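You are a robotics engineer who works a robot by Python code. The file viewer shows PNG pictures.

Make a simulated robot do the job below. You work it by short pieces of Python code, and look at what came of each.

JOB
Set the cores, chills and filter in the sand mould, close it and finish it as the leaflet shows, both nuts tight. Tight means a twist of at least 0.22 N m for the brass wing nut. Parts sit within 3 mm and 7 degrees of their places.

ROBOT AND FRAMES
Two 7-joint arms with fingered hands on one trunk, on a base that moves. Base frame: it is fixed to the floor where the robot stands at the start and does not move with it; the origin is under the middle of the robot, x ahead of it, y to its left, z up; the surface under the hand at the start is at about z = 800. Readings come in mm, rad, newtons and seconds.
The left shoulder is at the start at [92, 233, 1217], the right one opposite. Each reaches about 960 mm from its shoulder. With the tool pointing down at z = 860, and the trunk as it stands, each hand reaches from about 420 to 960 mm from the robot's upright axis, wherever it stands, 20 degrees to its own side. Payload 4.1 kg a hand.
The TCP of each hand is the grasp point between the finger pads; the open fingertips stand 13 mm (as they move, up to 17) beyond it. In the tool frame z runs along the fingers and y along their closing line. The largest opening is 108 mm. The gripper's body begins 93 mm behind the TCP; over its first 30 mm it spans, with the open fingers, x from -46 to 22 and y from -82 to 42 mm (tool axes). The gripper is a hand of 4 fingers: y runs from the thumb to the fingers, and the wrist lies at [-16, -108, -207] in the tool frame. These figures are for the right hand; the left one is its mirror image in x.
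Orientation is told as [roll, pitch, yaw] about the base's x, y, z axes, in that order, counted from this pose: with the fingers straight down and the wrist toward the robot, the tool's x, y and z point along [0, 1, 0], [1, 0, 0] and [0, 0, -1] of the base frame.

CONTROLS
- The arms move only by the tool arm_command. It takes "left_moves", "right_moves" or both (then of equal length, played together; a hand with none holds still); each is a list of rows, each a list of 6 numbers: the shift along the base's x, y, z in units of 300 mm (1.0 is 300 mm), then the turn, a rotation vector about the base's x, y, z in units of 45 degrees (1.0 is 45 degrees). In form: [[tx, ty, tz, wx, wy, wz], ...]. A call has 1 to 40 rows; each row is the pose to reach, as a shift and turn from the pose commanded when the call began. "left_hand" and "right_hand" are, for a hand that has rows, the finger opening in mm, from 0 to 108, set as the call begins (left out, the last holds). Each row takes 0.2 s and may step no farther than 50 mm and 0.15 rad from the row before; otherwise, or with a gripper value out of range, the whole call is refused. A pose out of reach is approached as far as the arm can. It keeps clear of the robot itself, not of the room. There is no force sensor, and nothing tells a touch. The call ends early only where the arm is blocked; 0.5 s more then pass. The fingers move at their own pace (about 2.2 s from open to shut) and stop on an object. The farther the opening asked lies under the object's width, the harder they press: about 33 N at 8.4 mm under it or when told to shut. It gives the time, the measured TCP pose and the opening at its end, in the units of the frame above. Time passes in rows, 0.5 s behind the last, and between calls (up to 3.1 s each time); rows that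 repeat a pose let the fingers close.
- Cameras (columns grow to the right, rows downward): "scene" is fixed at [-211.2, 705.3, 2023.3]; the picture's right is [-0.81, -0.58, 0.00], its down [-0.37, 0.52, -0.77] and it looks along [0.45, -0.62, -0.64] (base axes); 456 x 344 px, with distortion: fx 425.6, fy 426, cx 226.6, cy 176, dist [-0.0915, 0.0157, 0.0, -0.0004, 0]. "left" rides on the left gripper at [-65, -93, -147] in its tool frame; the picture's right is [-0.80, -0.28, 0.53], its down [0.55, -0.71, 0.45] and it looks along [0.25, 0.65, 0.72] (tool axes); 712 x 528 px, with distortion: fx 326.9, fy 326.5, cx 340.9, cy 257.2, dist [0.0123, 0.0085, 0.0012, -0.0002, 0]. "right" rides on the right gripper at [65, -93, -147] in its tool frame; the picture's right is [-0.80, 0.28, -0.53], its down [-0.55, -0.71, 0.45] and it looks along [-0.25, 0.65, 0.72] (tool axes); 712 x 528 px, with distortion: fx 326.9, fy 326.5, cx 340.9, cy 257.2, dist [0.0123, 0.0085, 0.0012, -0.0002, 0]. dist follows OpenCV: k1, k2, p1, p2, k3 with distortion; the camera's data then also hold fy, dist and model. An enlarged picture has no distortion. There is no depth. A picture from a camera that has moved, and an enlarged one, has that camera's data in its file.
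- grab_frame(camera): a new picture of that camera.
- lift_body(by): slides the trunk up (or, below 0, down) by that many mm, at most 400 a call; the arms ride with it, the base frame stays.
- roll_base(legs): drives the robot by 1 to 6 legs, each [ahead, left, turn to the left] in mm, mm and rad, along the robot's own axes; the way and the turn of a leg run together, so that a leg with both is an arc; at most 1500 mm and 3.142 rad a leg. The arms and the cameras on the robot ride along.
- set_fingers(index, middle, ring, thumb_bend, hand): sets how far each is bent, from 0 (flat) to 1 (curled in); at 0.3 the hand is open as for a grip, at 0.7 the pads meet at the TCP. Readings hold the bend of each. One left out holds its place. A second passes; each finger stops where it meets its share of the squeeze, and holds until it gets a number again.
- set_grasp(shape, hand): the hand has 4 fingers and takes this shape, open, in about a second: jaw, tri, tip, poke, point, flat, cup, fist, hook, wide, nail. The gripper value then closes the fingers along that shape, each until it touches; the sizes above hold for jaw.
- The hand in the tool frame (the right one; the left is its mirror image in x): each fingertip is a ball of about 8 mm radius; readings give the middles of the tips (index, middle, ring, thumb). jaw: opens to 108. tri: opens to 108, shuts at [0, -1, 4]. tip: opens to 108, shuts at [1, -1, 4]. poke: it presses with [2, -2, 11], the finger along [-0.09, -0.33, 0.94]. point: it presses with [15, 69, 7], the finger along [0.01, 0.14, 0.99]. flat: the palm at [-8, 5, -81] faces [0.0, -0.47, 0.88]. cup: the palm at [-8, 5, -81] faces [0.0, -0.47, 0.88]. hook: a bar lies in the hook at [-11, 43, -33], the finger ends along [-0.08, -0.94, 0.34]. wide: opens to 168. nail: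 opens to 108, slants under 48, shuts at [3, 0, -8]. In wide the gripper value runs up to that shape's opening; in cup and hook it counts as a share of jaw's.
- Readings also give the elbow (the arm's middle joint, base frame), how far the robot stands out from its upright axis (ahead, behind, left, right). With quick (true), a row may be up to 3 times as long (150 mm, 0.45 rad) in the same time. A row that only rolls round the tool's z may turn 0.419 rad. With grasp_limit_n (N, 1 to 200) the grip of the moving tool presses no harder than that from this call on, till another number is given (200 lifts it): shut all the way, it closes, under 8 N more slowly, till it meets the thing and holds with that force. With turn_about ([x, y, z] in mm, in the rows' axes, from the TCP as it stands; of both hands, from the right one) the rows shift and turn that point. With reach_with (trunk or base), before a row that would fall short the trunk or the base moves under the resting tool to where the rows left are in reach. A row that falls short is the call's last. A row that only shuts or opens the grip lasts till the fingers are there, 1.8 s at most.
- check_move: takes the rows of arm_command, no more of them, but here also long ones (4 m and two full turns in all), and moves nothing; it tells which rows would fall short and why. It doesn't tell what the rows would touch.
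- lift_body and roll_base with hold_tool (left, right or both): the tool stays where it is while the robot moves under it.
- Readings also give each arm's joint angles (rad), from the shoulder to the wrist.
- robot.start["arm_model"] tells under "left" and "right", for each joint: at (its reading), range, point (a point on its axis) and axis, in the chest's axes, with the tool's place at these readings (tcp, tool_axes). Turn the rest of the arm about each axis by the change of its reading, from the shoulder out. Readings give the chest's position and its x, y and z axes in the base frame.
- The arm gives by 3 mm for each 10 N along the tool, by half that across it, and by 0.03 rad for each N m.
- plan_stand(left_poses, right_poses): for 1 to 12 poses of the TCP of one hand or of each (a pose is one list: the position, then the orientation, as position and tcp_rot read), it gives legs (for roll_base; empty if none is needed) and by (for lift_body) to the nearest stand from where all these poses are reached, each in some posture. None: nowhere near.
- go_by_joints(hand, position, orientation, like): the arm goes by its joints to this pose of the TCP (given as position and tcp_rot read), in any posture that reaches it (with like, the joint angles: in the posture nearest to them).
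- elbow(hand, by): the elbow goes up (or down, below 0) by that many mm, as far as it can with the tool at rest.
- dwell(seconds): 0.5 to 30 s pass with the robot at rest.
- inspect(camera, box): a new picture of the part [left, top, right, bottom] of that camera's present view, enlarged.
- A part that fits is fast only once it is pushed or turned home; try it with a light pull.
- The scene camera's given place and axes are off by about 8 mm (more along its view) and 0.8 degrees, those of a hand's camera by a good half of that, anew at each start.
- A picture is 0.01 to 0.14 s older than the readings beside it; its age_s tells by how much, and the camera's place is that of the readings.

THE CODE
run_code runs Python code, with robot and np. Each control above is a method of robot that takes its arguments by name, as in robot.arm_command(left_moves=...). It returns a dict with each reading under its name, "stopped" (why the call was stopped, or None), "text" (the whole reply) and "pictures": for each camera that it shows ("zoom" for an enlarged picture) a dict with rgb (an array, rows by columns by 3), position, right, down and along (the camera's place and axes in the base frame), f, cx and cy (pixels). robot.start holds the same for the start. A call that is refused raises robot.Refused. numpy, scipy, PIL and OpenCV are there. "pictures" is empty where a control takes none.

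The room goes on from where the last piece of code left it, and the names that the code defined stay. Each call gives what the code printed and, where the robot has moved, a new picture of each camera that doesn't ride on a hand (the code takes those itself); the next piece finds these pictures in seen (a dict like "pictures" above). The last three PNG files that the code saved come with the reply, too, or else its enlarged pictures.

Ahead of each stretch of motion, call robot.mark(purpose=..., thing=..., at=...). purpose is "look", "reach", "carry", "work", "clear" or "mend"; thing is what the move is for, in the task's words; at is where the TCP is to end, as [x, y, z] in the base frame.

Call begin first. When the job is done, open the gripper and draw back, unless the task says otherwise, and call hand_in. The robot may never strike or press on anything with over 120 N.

Request:
begin()

```text
The code runs in /workdir/runs/start0.
clock: 0.0
left_position: [673.8, 2.0, 1149.3]
left_tcp_rot: [0.002, 0.001, 0.0]
left_gripper_width: 107.7
left_shape: jaw
left_bend: [0.3, 0.3, 0.3, 0.3]
left_fingertips: [[-8.4, 61.5, 4.4], [10.4, 60.9, 4.1], [27.8, 62.0, -0.1], [6.4, -60.7, 1.7]]
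left_joint angles: [1.475, 0.595, -0.962, 1.826, 0.983, -1.77, 1.361]
left_elbow: [464.9, 320.0, 1221.6]
right_position: [462.5, -490.5, 1089.4]
right_tcp_rot: [0.001, 0.001, 0.0]
right_gripper_width: 107.8
right_shape: jaw
right_bend: [0.3, 0.3, 0.3, 0.3]
right_fingertips: [[9.1, 61.4, 3.8], [-9.9, 61.8, 3.7], [-27.4, 62.3, -0.1], [-7.0, -61.0, 1.9]]
right_joint angles: [0.047, 2.562, -0.724, 2.286, 0.67, 0.051, 1.592]
right_elbow: [85.0, -465.5, 1507.4]
trunk travel left (down, up): [-705.0, 235.0]
robot x, y, heading: [1.2, 1.8, -0.002]
stands out: [756.0, 289.0, 386.0, 566.0]
chest position: [4.6, -1.7, 1199.8]
chest axes: [[1.0, 0.0, -0.0035], [0.0, 1.0, 0.0015], [0.0035, -0.0015, 1.0]]
at 0 s; pictures: scene
```

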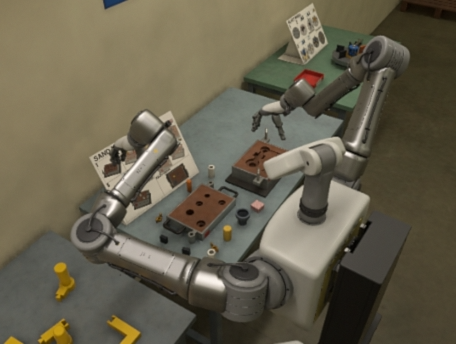

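```python
from PIL import Image
import cv2, json
print(robot.start.keys())
print(json.dumps({k:v for k,v in robot.start.items() if k not in ('pictures','text')},default=str)[:5000])
def save(p,name,scale=1):
    im=Image.fromarray(p['rgb'].astype(np.uint8))
    if scale!=1: im=im.resize((int(im.width*scale),int(im.height*scale)),Image.LANCZOS)
    im.save(name)
L0=robot.grab_frame(camera='left'); R0=robot.grab_frame(camera='right')
print(L0['text'])
print({k:v for k,v in L0['pictures']['left'].items() if k!='rgb'})
save(L0['pictures']['left'],'L0.png',1.5);save(R0['pictures']['right'],'R0.png',1.5)
Z=robot.inspect(camera='scene',box=[80,100,310,280])
print({k:v for k,v in Z['pictures']['zoom'].items() if k!='rgb'},Z['pictures']['zoom']['rgb'].shape)
save(Z['pictures']['zoom'],'Z0.png')
```

```text
dict_keys(['stopped', 'text', 'clock', 'left_position', 'left_tcp_rot', 'left_gripper_width', 'left_shape', 'left_bend', 'left_fingertips', 'left_joint angles', 'left_elbow', 'right_position', 'right_tcp_rot', 'right_gripper_width', 'right_shape', 'right_bend', 'right_fingertips', 'right_joint angles', 'right_elbow', 'trunk travel left (down, up)', 'robot x, y, heading', 'stands out', 'chest position', 'chest axes', 'pictures', 'arm_model'])
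{"stopped": null, "clock": 0.0, "left_position": [673.8, 2.0, 1149.3], "left_tcp_rot": [0.002, 0.001, 0.0], "left_gripper_width": 107.7, "left_shape": "jaw", "left_bend": [0.3, 0.3, 0.3, 0.3], "left_fingertips": [[-8.4, 61.5, 4.4], [10.4, 60.9, 4.1], [27.8, 62.0, -0.1], [6.4, -60.7, 1.7]], "left_joint angles": [1.475, 0.595, -0.962, 1.826, 0.983, -1.77, 1.361], "left_elbow": [464.9, 320.0, 1221.6], "right_position": [462.5, -490.5, 1089.4], "right_tcp_rot": [0.001, 0.001, 0.0], "right_gripper_width": 107.8, "right_shape": "jaw", "right_bend": [0.3, 0.3, 0.3, 0.3], "right_fingertips": [[9.1, 61.4, 3.8], [-9.9, 61.8, 3.7], [-27.4, 62.3, -0.1], [-7.0, -61.0, 1.9]], "right_joint angles": [0.047, 2.562, -0.724, 2.286, 0.67, 0.051, 1.592], "right_elbow": [85.0, -465.5, 1507.4], "trunk travel left (down, up)": [-705.0, 235.0], "robot x, y, heading": [1.2, 1.8, -0.002], "stands out": [756.0, 289.0, 386.0, 566.0], "chest position": [4.6, -1.7, 1199.8], "chest axes": [[1.0, 0.0, -0.0035], [0.0, 1.0, 0.0015], [0.0035, -0.0015, 1.0]], "arm_model": {"left": {"at": [1.47428, 0.59481, -0.96168, 1.82579, 0.98192, -1.77064, 1.36205], "range": [[-1.15192, 2.96706], [-0.40143, 2.56563], [-2.56563, 2.56563], [0.03491, 2.51327], [-2.86234, 2.86234], [-2.00713, 2.00713], [-3.00197, 3.00197]], "point": [[65.8, 167.4, 0.3], [87.4, 235.3, 19.0], [196.8, 270.3, 19.1], [461.3, 323.2, 28.5], [497.0, 224.1, 60.7], [557.1, 22.6, 162.9], [590.4, 22.5, 119.1]], "axis": [[0.001, -0.9558, -0.2941], [0.0931, -0.2927, 0.9517], [-0.9524, -0.3048, -0.0006], [0.0897, -0.2784, -0.9563], [-0.0416, 0.9582, -0.2829], [-0.7777, -0.2088, -0.5929], [-0.6065, 0.0013, 0.7951]], "slides": [false, false, false, false, false, false, false], "tcp": [666.5, 6.0, -43.4], "tool_axes": [[-0.0005, 1.0, -0.002], [1.0, 0.0005, 0.0058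], [0.0058, -0.002, -1.0]]}, "right": {"at": [0.04782, 2.56214, -0.72361, 2.28621, 0.66933, 0.05149, 1.59139], "range": [[-1.15192, 2.96706], [-0.40143, 2.56563], [-2.56563, 2.56563], [0.03491, 2.51327], [-2.86234, 2.86234], [-2.00713, 2.00713], [-3.00197, 3.00197]], "point": [[65.8, -163.9, 0.8], [66.9, -237.5, 0.9], [63.0, -300.2, 97.0], [78.5, -463.9, 311.1], [157.8, -493.6, 240.4], [345.7, -503.9, 101.8], [379.0, -503.9, 58.0]], "axis": [[-0.001, -0.9549, 0.2969], [-0.9987, -0.0142, -0.0491], [-0.0333, -0.5465, 0.8368], [0.6323, 0.6369, 0.4412], [0.6061, -0.052, -0.7937], [0.7952, 0.0221, 0.6059], [0.6061, -0.0006, -0.7954]], "slides": [false, false, false, false, false, false, false], "tcp": [455.0, -487.9, -104.6], "tool_axes": [[-0.0008, 1.0, -0.0014], [1.0, 0.0009, 0.0053], [0.0053, -0.0014, -1.0]]}}}
taken
{'position': array([ 582.1,  -64.1, 1297.1]), 'right': array([-0.2824, -0.7979, -0.5326]), 'down': array([-0.7065,  0.5485, -0.4472]), 'along': array([ 0.6489,  0.25  , -0.7186]), 'f': 326.9, 'cx': 340.9, 'cy': 257.2, 'fy': 326.5, 'dist': array([ 0.0123,  0.0085,  0.0012, -0.0002,  0.    ]), 'model': 'radial', 'age_s': 0.041}
{'position': array([-211.2,  705.3, 2023.3]), 'right': array([-0.812 , -0.5836,  0.    ]), 'down': array([-0.3737,  0.52  , -0.7681]), 'along': array([ 0.4483, -0.6237, -0.6404]), 'f': 808.6, 'cx': 289.4, 'cy': 146.2, 'age_s': 0.048} (347, 456, 3)
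at 0 s; pictures: L0.png, R0.png, Z0.png
```

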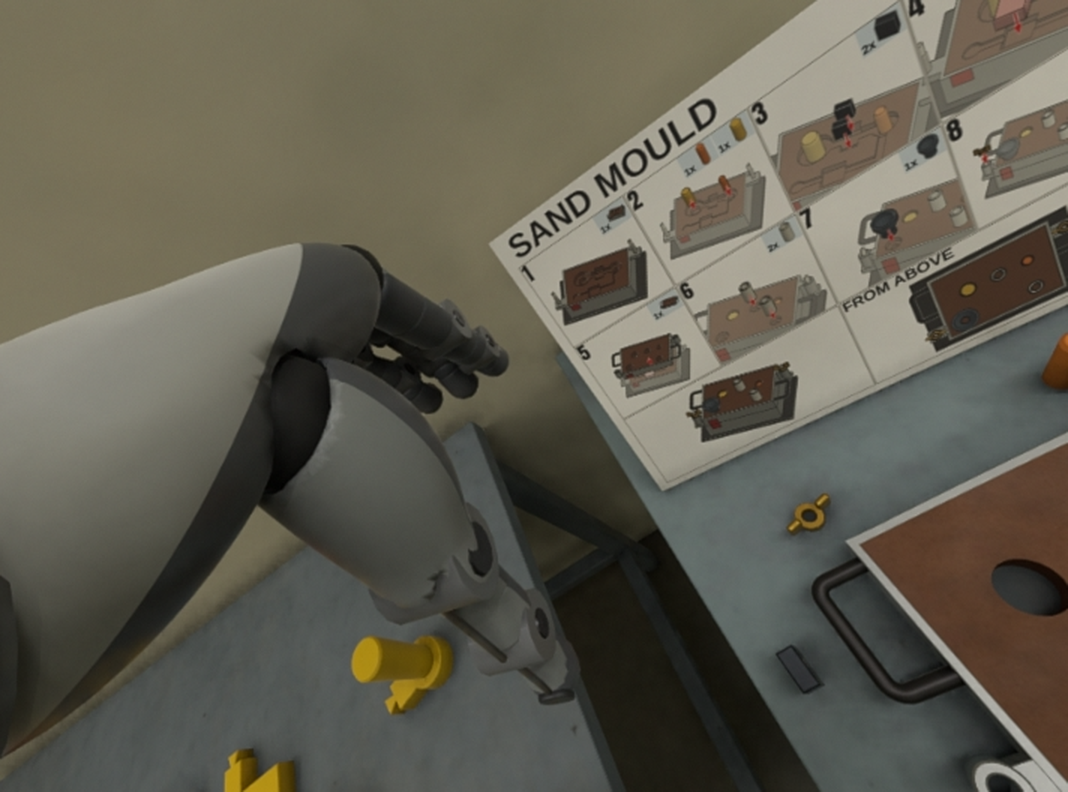

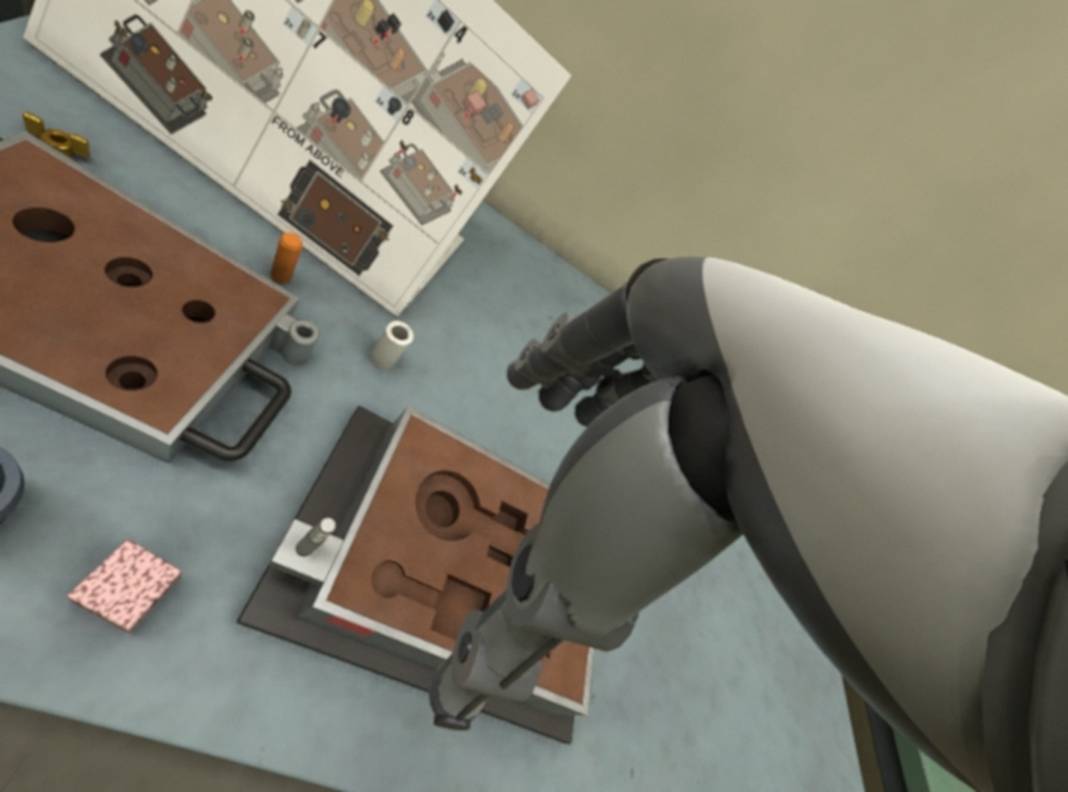

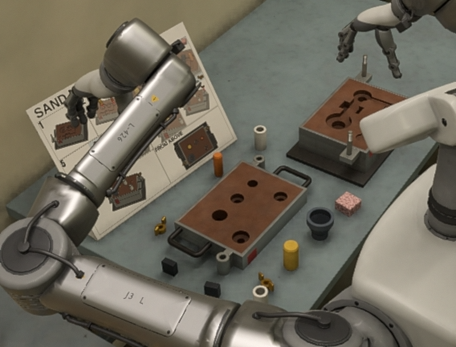

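```python
def zoom(cam,box,name=None,scale=1):
    r=robot.inspect(camera=cam,box=[int(b) for b in box]); p=r['pictures']['zoom']
    if name: save(p,name,scale)
    return p
a=zoom('left',[335,110,515,245],'a.png',1.5)
b=zoom('left',[490,0,712,165],'b.png',1.5)
c=zoom('left',[390,160,570,300],'c.png',1.5)
print(a['rgb'].shape)
```

```text
(526, 712, 3)
at 0 s; pictures: a.png, b.png, c.png
```

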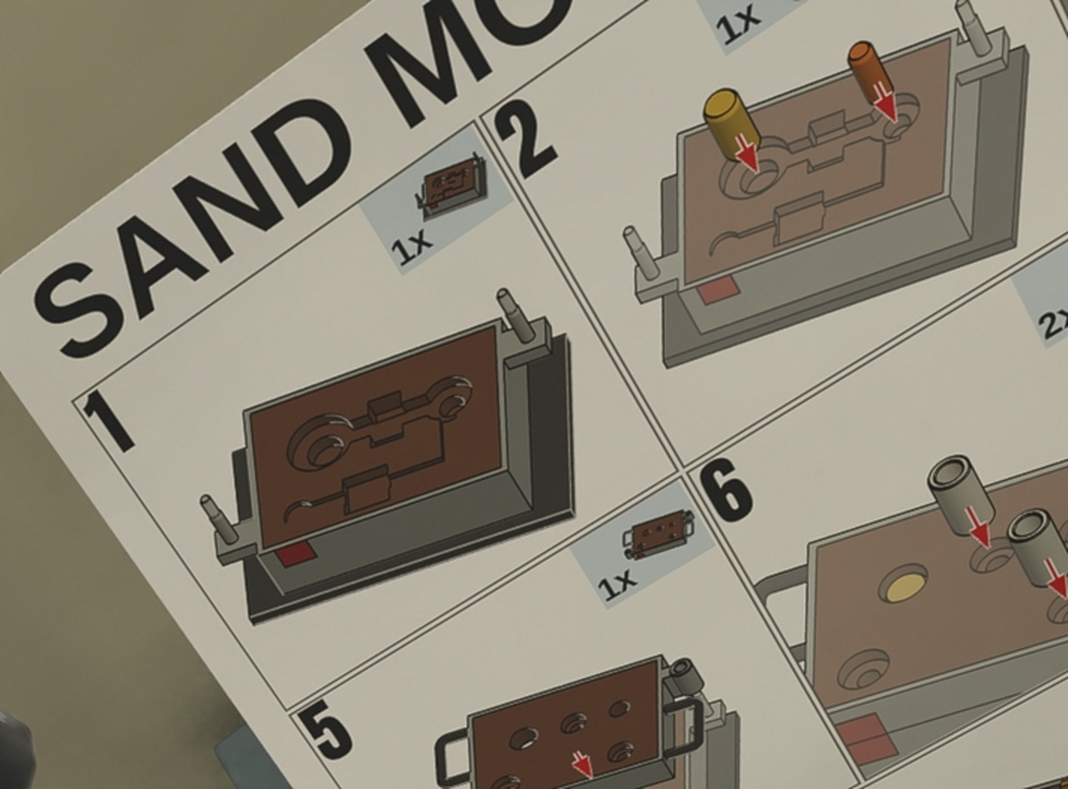

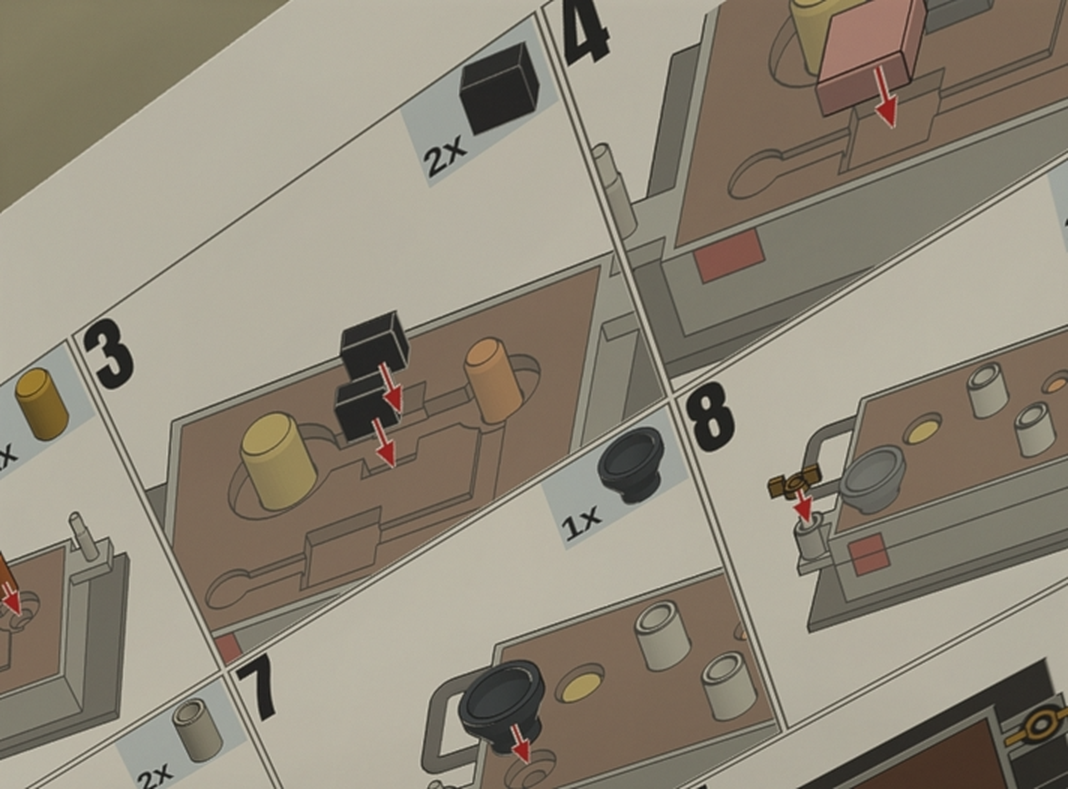

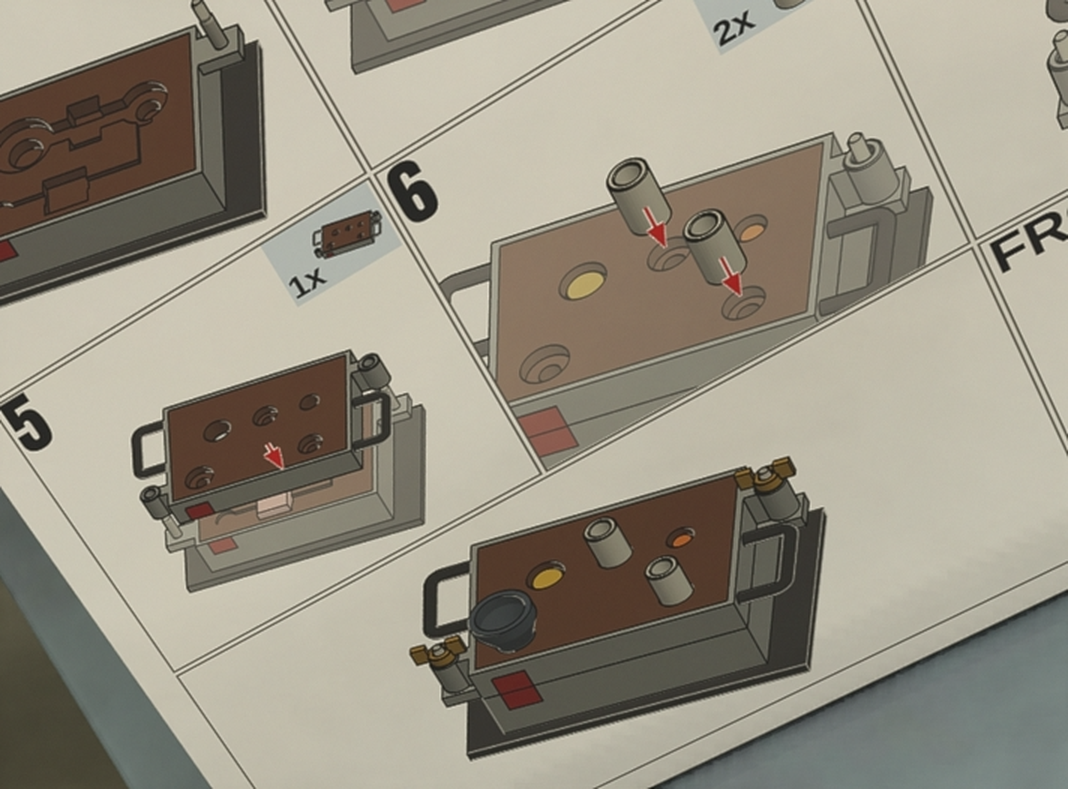

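```python
a=zoom('left',[580,110,712,240],'a.png',1.5)
b=zoom('right',[240,20,385,160],'b.png',1.5)
c=zoom('right',[170,90,280,190],'c.png',1.5)
```

```text
at 0 s; pictures: a.png, b.png, c.png
```

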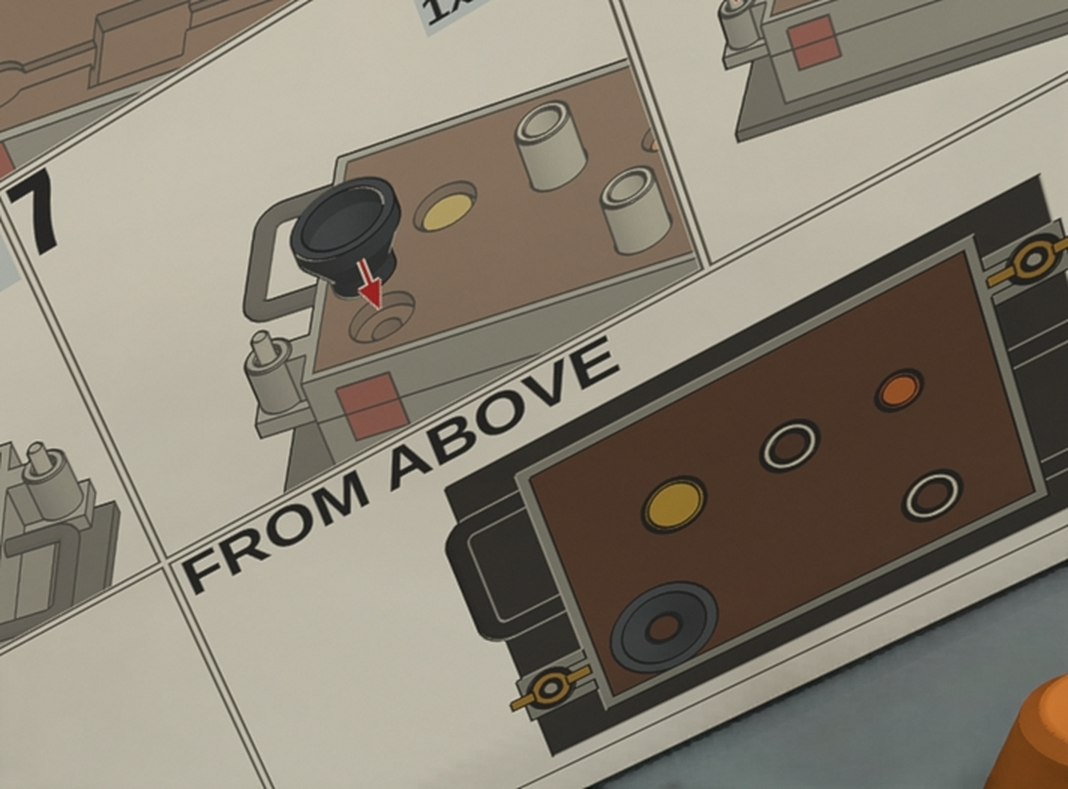

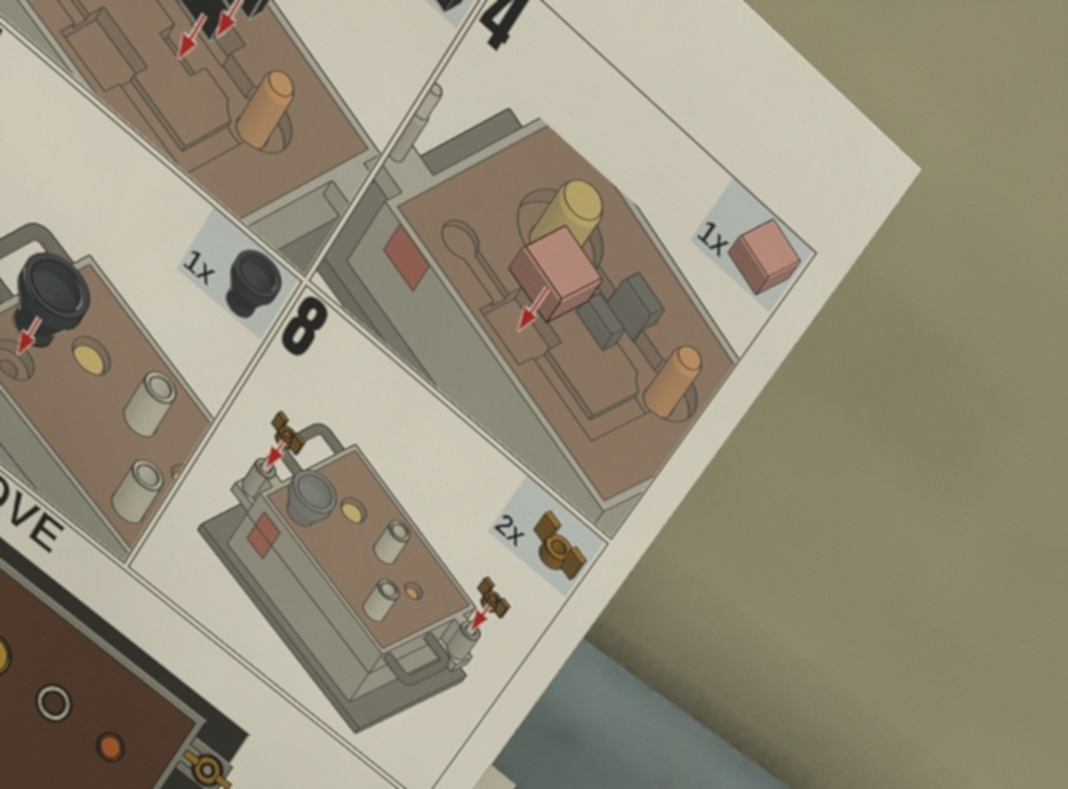

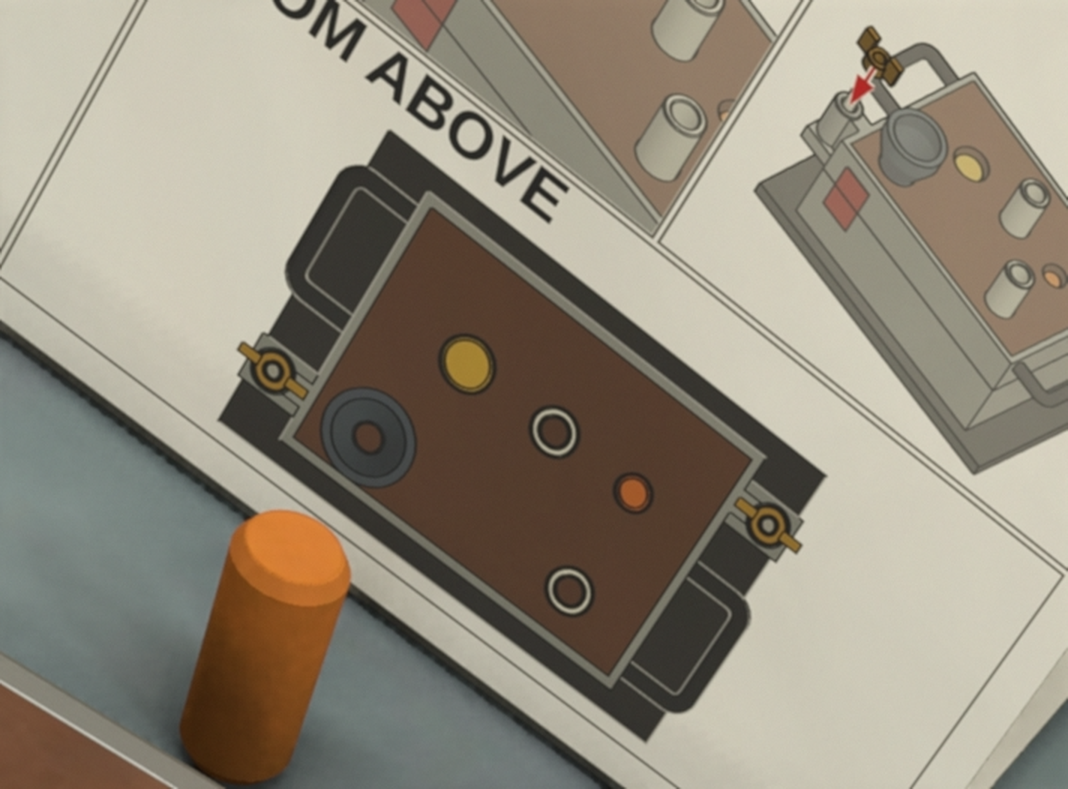

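```python
S1=zoom('scene',[150,195,250,270],'a.png',2)
S2=zoom('scene',[215,120,305,205],'b.png',2)
S3=zoom('scene',[180,155,275,235],'c.png',2)
```

```text
at 0 s; pictures: a.png, b.png, c.png
```

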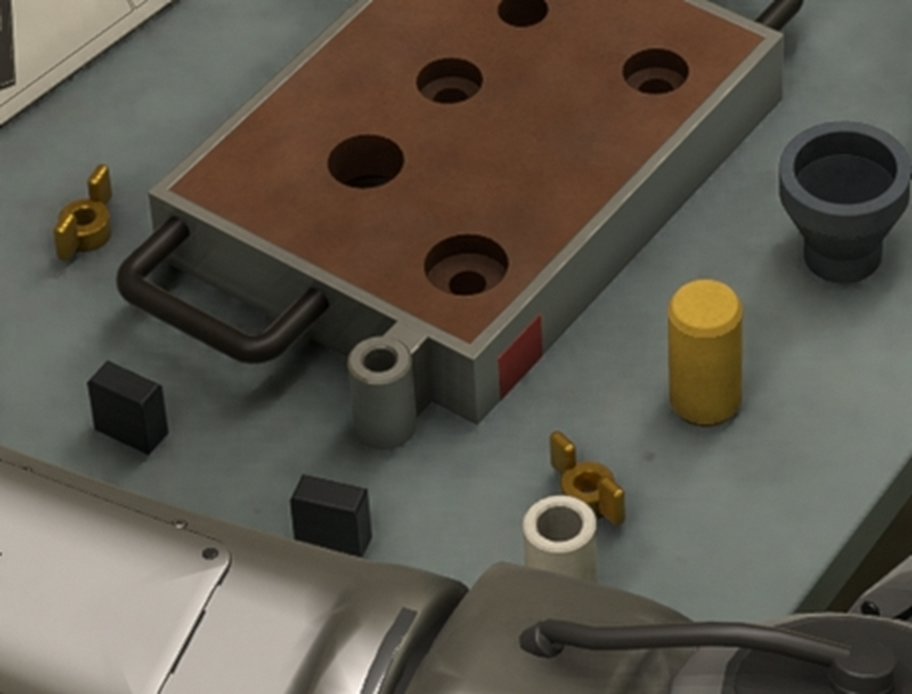

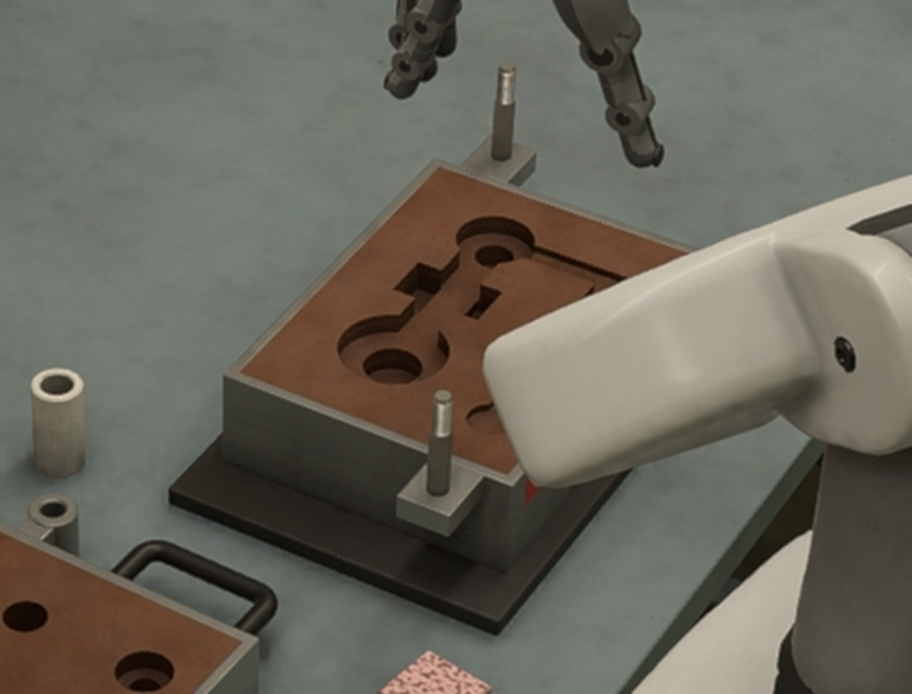

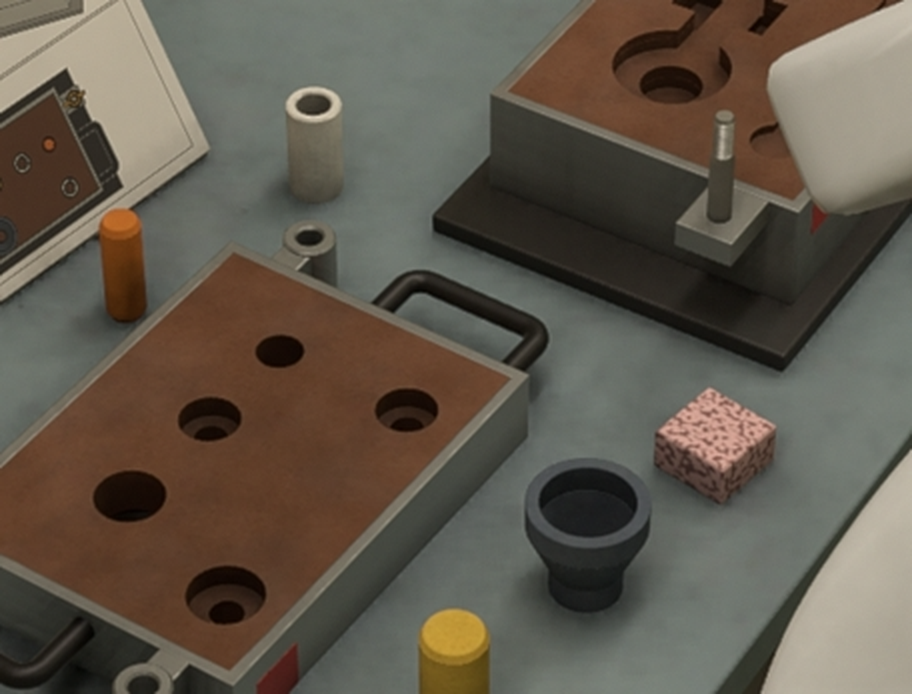

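```python
RA=zoom('right',[150,255,410,500],'a.png',1.5)
RB=zoom('right',[0,60,290,320],'b.png',1.5)
LA=zoom('left',[490,290,712,528],'c.png',1.5)
for p in (RA,RB,LA,S1,S2,S3): print(p['rgb'].shape,{k:v for k,v in p.items() if k!='rgb'})
```

```text
(526, 712, 3) {'position': array([ 370.4, -426.3, 1236.5]), 'right': array([ 0.2855, -0.7988,  0.5295]), 'down': array([-0.7058, -0.549 , -0.4476]), 'along': array([ 0.6483, -0.246 , -0.7206]), 'f': 709.4, 'cx': 486.9, 'cy': 4.9, 'age_s': 0.042}
(526, 712, 3) {'position': array([ 370.4, -426.3, 1236.5]), 'right': array([ 0.2855, -0.7988,  0.5295]), 'down': array([-0.7058, -0.549 , -0.4476]), 'along': array([ 0.6483, -0.246 , -0.7206]), 'f': 662.6, 'cx': 737.3, 'cy': 398.6, 'age_s': 0.042}
(526, 712, 3) {'position': array([ 582.1,  -64.1, 1297.1]), 'right': array([-0.2824, -0.7979, -0.5326]), 'down': array([-0.7065,  0.5485, -0.4472]), 'along': array([ 0.6489,  0.25  , -0.7186]), 'f': 733.5, 'cx': -104.3, 'cy': -70.7, 'age_s': 0.041}
(347, 456, 3) {'position': array([-211.2,  705.3, 2023.3]), 'right': array([-0.812 , -0.5836,  0.    ]), 'down': array([-0.3737,  0.52  , -0.7681]), 'along': array([ 0.4483, -0.6237, -0.6404]), 'f': 1927.2, 'cx': 349.2, 'cy': -83.8, 'age_s': 0.048}
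(347, 456, 3) {'position': array([-211.2,  705.3, 2023.3]), 'right': array([-0.812 , -0.5836,  0.    ]), 'down': array([-0.3737,  0.52  , -0.7681]), 'along': array([ 0.4483, -0.6237, -0.6404]), 'f': 1729.6, 'cx': 91.4, 'cy': 228.5, 'age_s': 0.048}
(347, 456, 3) {'position': array([-211.2,  705.3, 2023.3]), 'right': array([-0.812 , -0.5836,  0.    ]), 'down': array([-0.3737,  0.52  , -0.7681]), 'along': array([ 0.4483, -0.6237, -0.6404]), 'f': 1841.9, 'cx': 223.8, 'cy': 90.8, 'age_s': 0.048}
at 0 s; pictures: a.png, b.png, c.png
```

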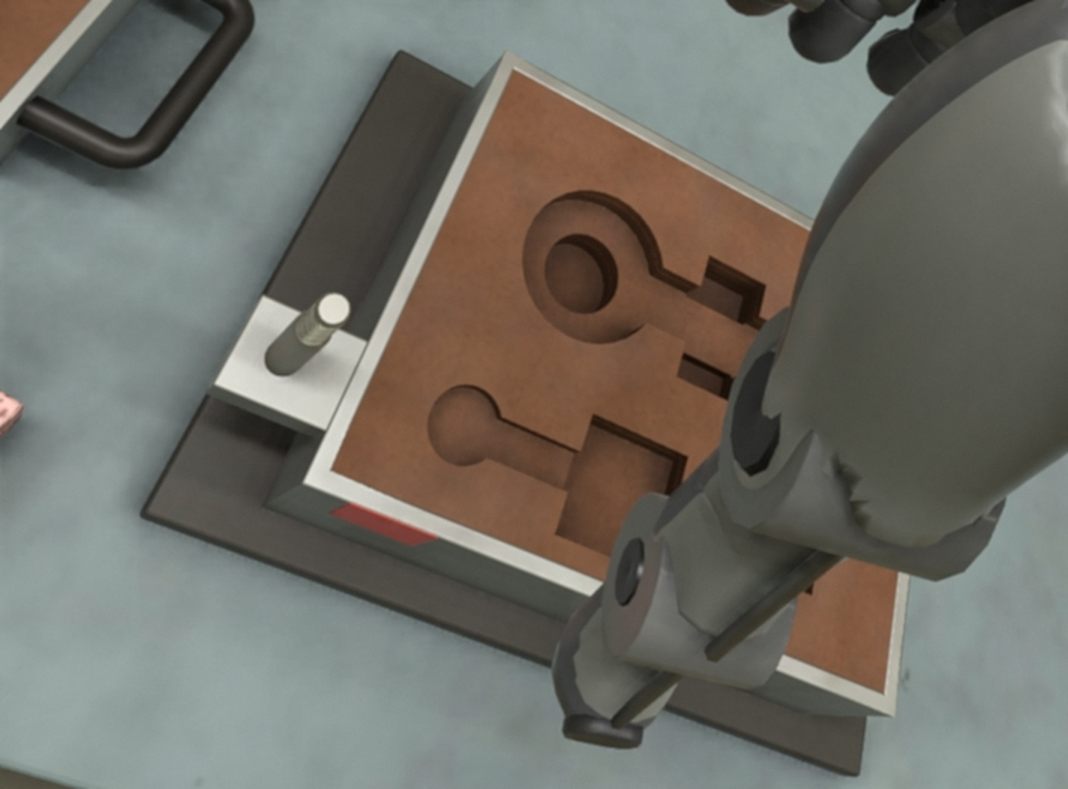

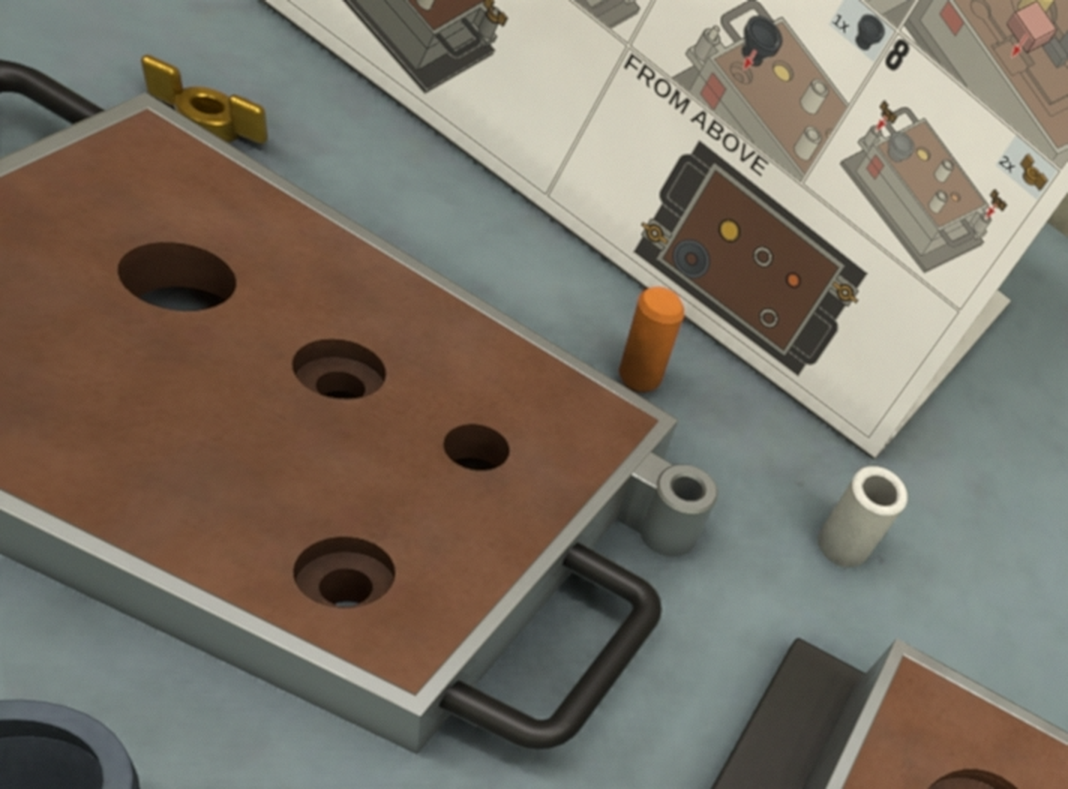

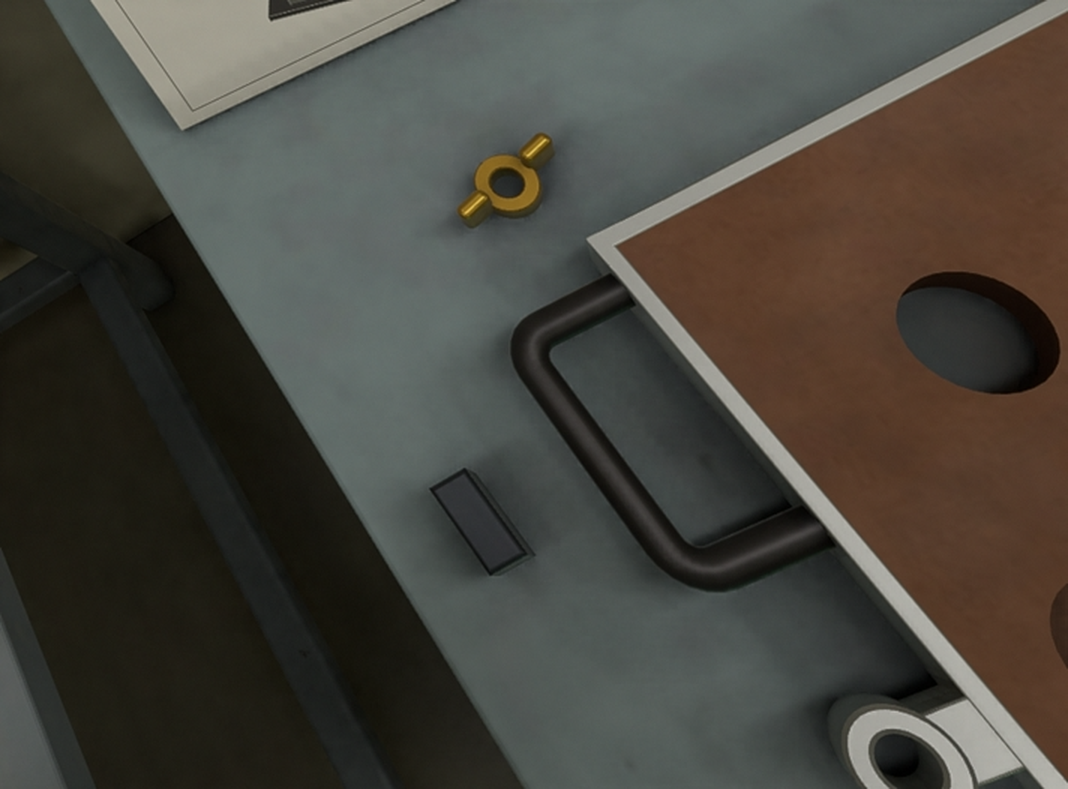

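```python
from scipy.spatial.transform import Rotation as Rot
from scipy.optimize import least_squares
np.set_printoptions(precision=1,suppress=True,linewidth=160)
def camR(p):
    M=np.array([p['right'],p['down'],p['along']],float).T
    U,_,Vt=np.linalg.svd(M); return U@Vt
def Kof(p): return np.array([[p['f'],0,p['cx']],[0,p.get('fy',p['f']),p['cy']],[0,0,1.]])
def ray(p,uv,s=1):
    u=(np.array(uv,float)+0.5)/s-0.5
    if 'dist' in p and p['dist'] is not None:
        n=cv2.undistortPoints(u.reshape(1,1,2),Kof(p),np.array(p['dist'],float)).ravel()
    else: n=np.array([(u[0]-p['cx'])/p['f'],(u[1]-p['cy'])/p.get('fy',p['f'])])
    d=camR(p)@np.array([n[0],n[1],1.]); return np.array(p['position'],float),d/np.linalg.norm(d)
def onz(p,uv,z,s=1):
    o,d=ray(p,uv,s); return o+d*(z-o[2])/d[2]
def proj(p,X,s=1):
    X=np.atleast_2d(np.array(X,float)); c=(X-np.array(p['position']))@camR(p)
    dist=np.array(p['dist'],float) if 'dist' in p else np.zeros(5)
    uv,_=cv2.projectPoints(c.reshape(-1,1,3),np.zeros(3),np.zeros(3),Kof(p),dist)
    return (uv.reshape(-1,2)+0.5)*s-0.5
def tri(obs):
    A=np.zeros((3,3));b=np.zeros(3);rs=[]
    for p,uv,s in obs:
        o,d=ray(p,uv,s);M=np.eye(3)-np.outer(d,d);A+=M;b+=M@o;rs.append((o,M))
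    X=np.linalg.solve(A,b); return X,[round(float(np.linalg.norm(M@(X-o))),1) for o,M in rs]
pts={
'cope_FL':[(S1,(150,194),2),(RB,(147,95),1.5),(LA,(587,239),1.5)],
'cope_FR':[(S3,(231,243),2),(RB,(676,421),1.5)],
'cope_NR':[(S3,(529,375),2),(RB,(419,714),1.5)],
'hole_y':[(S1,(366,161),2),(RB,(177,276),1.5),(LA,(978,332),1.5)],
'hole_s1':[(S3,(210,419),2),(RB,(339,369),1.5)],
'hole_o':[(S3,(280,351),2),(RB,(476,447),1.5)],
'hole_s2':[(S3,(407,410),2),(RB,(344,572),1.5)],
'bushR':[(S3,(310,237),2),(RB,(687,488),1.5)],
'bushL':[(S1,(380,358),2),(LA,(903,758),1.5)],
'orange':[(S3,(120,218),2),(RB,(661,301),1.5)],
'sleeveR':[(S3,(314,103),2),(RB,(880,490),1.5)],
'drag_FL':[(S2,(224,375),2),(RA,(507,52),1.5)],
'drag_NL':[(S3,(800,210),2),(RA,(303,483),1.5)],
'pinL':[(S2,(443,396),2),(RA,(334,308),1.5)],
'plate_FL':[(S2,(169,489),2),(RA,(401,51),1.5)],
'plate_NL':[(S2,(497,622),2),(RA,(141,514),1.5)],
'nut1':[(S1,(85,213),2),(RB,(205,103),1.5),(LA,(506,183),1.5)],
}
for k,o in pts.items(): print(k,*tri(o))
```

```text
cope_FL [ 665.9 -108.6  839.7] [2.8, 6.1, 5.0]
cope_FR [ 665.6 -337.6  848.2] [3.9, 3.9]
cope_NR [ 495.8 -344.1  851.1] [0.6, 0.6]
hole_y [ 601.5 -176.4  842.1] [3.0, 5.7, 4.8]
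hole_s1 [ 598.4 -236.3  846.5] [3.1, 3.1]
hole_o [ 599.4 -290.5  848.5] [3.0, 3.0]
hole_s2 [ 528.1 -293.2  848.8] [1.8, 1.8]
bushR [ 634.9 -360.6  852.1] [3.3, 3.3]
bushL [528.4 -92.3 840.8] [3.9, 3.9]
orange [ 704.3 -302.   868. ] [5.0, 5.0]
sleeveR [ 683.4 -428.6  867.5] [4.3, 4.3]
drag_FL [ 603.2 -467.8  887. ] [2.7, 2.7]
drag_NL [ 435.6 -478.9  890.1] [1.6, 1.6]
pinL [ 464.4 -454.8  949. ] [0.3, 0.3]
plate_FL [ 615.9 -435.6  824.3] [2.6, 2.6]
plate_NL [ 421.3 -448.3  825.2] [0.9, 0.9]
nut1 [ 699.1 -100.6  814.3] [3.2, 7.2, 5.3]
at 0 s; pictures: none, as the robot has not moved
```

```python
l0=L0['pictures']['left']; r0=R0['pictures']['right']; s0=robot.start['pictures']['scene']
print('edge',onz(r0,(0,703),800,1.5),onz(r0,(350,792),800,1.5),onz(S2,(820,440),800,2),onz(S2,(620,694),800,2))
print('left edge',onz(LA,(50,0),800,1.5),onz(LA,(525,789),800,1.5))
print('right edge',onz(r0,(845,670),800,1.5),onz(r0,(865,790),800,1.5))
print('leaflet',onz(LA,(185,129),800,1.5),onz(RB,(876,456),800,1.5))
print(tri([(l0,(490,244),1.5),(s0,(89,158),1)]),tri([(r0,(570,76),1.5),(s0,(171,111),1)]))
for k,(p,uv,z) in dict(yel=(S1,(706,303),868),cup=(S3,(588,498),850),filt=(S3,(715,425),820),ch1=(S1,(125,380),828),ch2=(S1,(331,490),828),nut2=(S1,(588,480),812),sl2=(S1,(560,520),860),pinR=(S2,(506,69),945)).items(): print(k,onz(p,uv,z,2))
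print('yel base',onz(S1,(706,398),800,2))
save(s0,'a.png',2.5)
```

```text
edge [ 347.9 -364.7  800. ] [ 363.8 -577.1  800. ] [ 366.8 -704.9  800. ] [ 354.2 -463.2  800. ]
left edge [886.8  24.3 800. ] [546.7   7.  800. ]
right edge [  677.6 -1194.9   800. ] [  544.7 -1195.6   800. ]
leaflet [790.5  -3.4 800. ] [ 753.1 -416.5  800. ]
(array([ 938. ,  -12.4, 1065.3]), [0.4, 0.4]) (array([ 895.6, -427.2, 1069.1]), [8.0, 8.0])
yel [ 420.2 -178.2  868. ]
cup [ 429.1 -293.6  850. ]
filt [ 424.1 -394.7  820. ]
ch1 [612.1 -33.2 828. ]
ch2 [504.9 -37.5 828. ]
nut2 [ 432.6 -112.8  812. ]
sl2 [403.8 -57.9 860. ]
pinR [ 595.4 -728.   945. ]
yel base [ 425.6 -185.9  800. ]
at 0 s; pictures: a.png
```

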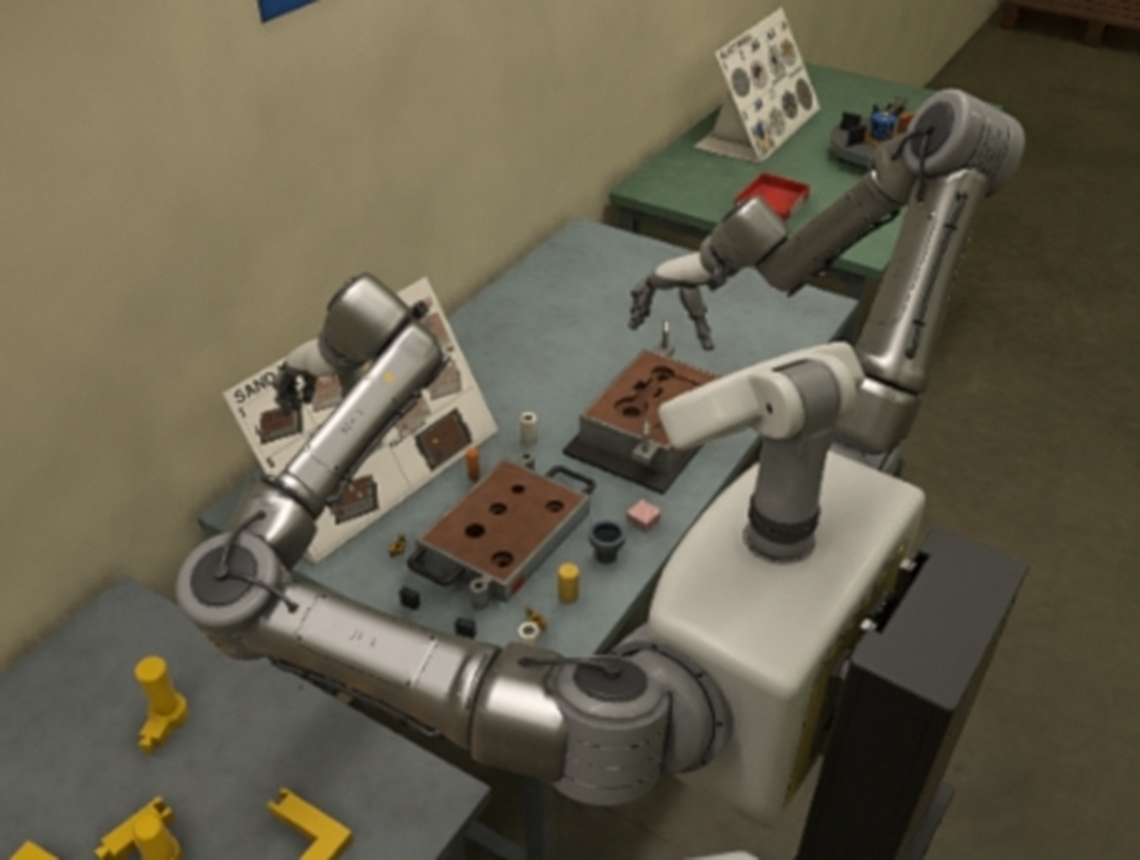

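```python
AM=robot.start['arm_model']
R0m=np.array([[0,1,0],[1,0,0],[0,0,-1.]]).T
def Rtool(rpy): return Rot.from_euler('xyz',rpy).as_matrix()@R0m
def rpyof(R): return Rot.from_matrix(R@R0m.T).as_euler('xyz')
def fk(h,q,full=False):
    m=AM[h];R=np.eye(3);t=np.zeros(3);P=[]
    for i in range(7):
        a=np.array(m['axis'][i]);a=a/np.linalg.norm(a);p=np.array(m['point'][i])
        P.append(R@p+t)
        Ri=Rot.from_rotvec(a*(q[i]-m['at'][i])).as_matrix()
        t=R@(p-Ri@p)+t;R=R@Ri
    T=np.array(m['tool_axes']).T
    if full: return R@np.array(m['tcp'])+t,R@T,np.array(P)
    return R@np.array(m['tcp'])+t,R@T
def ik(h,pos,R,q0,chest,w=0.5):
    rg=np.array(AM[h]['range']);q0=np.clip(q0,rg[:,0]+.051,rg[:,1]-.051)
    def f(q):
        p,Rq=fk(h,q)
        return np.r_[p+chest-pos,300*Rot.from_matrix(Rq@R.T).as_rotvec(),w*(q-q0)]
    r=least_squares(f,q0,bounds=(rg[:,0]+.05,rg[:,1]-.05),max_nfev=60)
    return r.x,np.linalg.norm(r.fun[:6])
st=robot.start
np.set_printoptions(precision=2,suppress=True,linewidth=170)
def sweep(h,pos,chest,q0):
    q,e=ik(h,pos,Rtool([0,0,0]),q0,chest);out=[]
    for sg in (-1,1):
        qq=q.copy();last=0
        for y in range(10,200,10):
            qq2,e2=ik(h,pos,Rtool([0,0,np.radians(sg*y)]),qq,chest)
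            if e2>2 or np.abs(qq2-qq).max()>.6:break
            qq=qq2;last=y
        out.append(sg*last)
    return round(e,1),out,q
chest=np.array([-95,-380,1200.])
for h,pos in [('left',[420,-178,860]),('left',[612,-33,820]),('left',[570,-560,900]),('left',[404,-58,850]),('left',[464,-455,940]),('right',[595,-728,940]),('right',[464,-455,940]),('right',[704,-302,860]),('right',[424,-395,815]),('right',[699,-100,815]),('right',[433,-113,815])]:
    print(h,pos,*sweep(h,np.array(pos,float),chest,np.array(st[h+'_joint angles'])))
```

```text
left [420, -178, 860] 0.0 [-190, 70] [ 0.69  1.05 -1.17  2.38  0.35 -1.44  1.48]
left [612, -33, 820] 0.0 [-110, 140] [ 0.77  1.04 -1.06  1.67  0.67 -0.92  1.01]
left [570, -560, 900] 0.0 [-110, 60] [ 1.32  0.1  -1.33  1.34  0.64 -1.45  1.55]
left [404, -58, 850] 0.0 [-190, 80] [ 0.43  1.34 -1.    2.36  0.37 -1.11  1.37]
left [464, -455, 940] 0.0 [-190, 70] [ 1.2   0.38 -1.28  2.01  0.61 -1.78  1.71]
right [595, -728, 940] 62.3 [0, 0] [-1.1   2.52  0.55  1.89  0.69 -0.32  1.74]
right [464, -455, 940] 135.2 [0, 0] [-1.1   2.52  0.84  2.41  0.63 -0.73  2.02]
right [704, -302, 860] 384.8 [0, 0] [-1.1   2.52  0.85  2.18  0.56 -0.47  2.03]
right [424, -395, 815] 237.3 [0, 0] [-1.1   2.52  0.64  2.46  0.32 -0.64  2.25]
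right [699, -100, 815] 541.9 [0, 0] [-1.1   2.52  0.93  2.28  0.52 -0.48  2.14]
right [433, -113, 815] 446.0 [0, 0] [-1.1   2.52  0.88  2.46  0.45 -0.51  2.25]
at 0 s; pictures: none, as the robot has not moved
```

```python
qn=np.array([0.8,0.9,-1.1,1.9,0.6,-1.2,1.4])
print(fk('left',qn),fk('right',qn))
for h,pos in [('right',[595,-728,940]),('right',[464,-455,940]),('right',[704,-302,860]),('right',[424,-395,815]),('right',[699,-100,815]),('right',[433,-113,815])]:
    print(h,pos,*sweep(h,np.array(pos,float),chest,qn))
r=robot.plan_stand(left_poses=[[420,-178,860,0,0,0],[612,-33,820,0,0,0],[570,-560,900,0,0,0],[404,-58,850,0,0,0],[464,-455,940,0,0,0]],right_poses=[[595,-728,940,0,0,0],[464,-455,940,0,0,0],[704,-302,860,0,0,0],[424,-395,815,0,0,0]])
print(r['text'])
r=robot.check_move(right_moves=[[240/300,190/300,-200/300,0,0,0]]);print(r['text'])
r=robot.check_move(right_moves=[[340/300,570/300,-200/300,0,0,0]]);print(r['text'])
```

```text
(array([ 648.68,  200.1 , -374.71]), array([[-0.13,  0.99, -0.07],
       [ 0.98,  0.12, -0.14],
       [-0.13, -0.09, -0.99]])) (array([ 648.8 , -197.79, -374.14]), array([[ 0.13,  0.99, -0.07],
       [ 0.98, -0.12,  0.14],
       [ 0.13, -0.09, -0.99]]))
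right [595, -728, 940] 0.0 [-160, 150] [ 0.87  1.19 -0.97  1.88  0.86 -1.08  0.98]
right [464, -455, 940] 0.0 [-70, 190] [ 1.01  0.75 -1.17  2.27  0.58 -1.71  1.56]
right [704, -302, 860] 0.0 [-30, 60] [ 1.27  0.14 -1.28  0.93  0.68 -1.11  1.22]
right [424, -395, 815] 0.0 [-60, 190] [ 0.82  0.53 -1.35  2.11  0.25 -1.67  1.61]
right [699, -100, 815] 63.3 [0, 0] [ 1.53 -0.35 -2.19  0.37  1.52 -0.71  1.41]
right [433, -113, 815] 0.0 [-40, 140] [ 1.25 -0.12 -1.54  1.37  0.56 -1.54  1.85]
legs: [[75.0, -300.0, 0.0]]
by: 100.0
right hand would fall short: row 1 (row 1: joint 1, 2 at its end (1 is at the shoulder); short by 99.0 mm and 0.0 rad; another posture of the arm reaches the last pose; with reach_with the robot looks for a place from which the rows are in reach)
right fingertips at the last pose, as now bent (base frame): [[762.0, -291.0, 886.0], [763.0, -310.0, 886.0], [763.0, -328.0, 890.0], [640.0, -307.0, 888.0]]
right hand would fall short: row 1 (row 1: joint 1, 2 at its end (1 is at the shoulder); short by 391.0 mm and 0.0 rad; another posture of the arm reaches the last pose; with reach_with the robot looks for a place from which the rows are in reach)
right fingertips at the last pose, as now bent (base frame): [[862.0, 89.0, 886.0], [863.0, 70.0, 886.0], [863.0, 52.0, 890.0], [740.0, 73.0, 888.0]]
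at 0 s; pictures: scene
```

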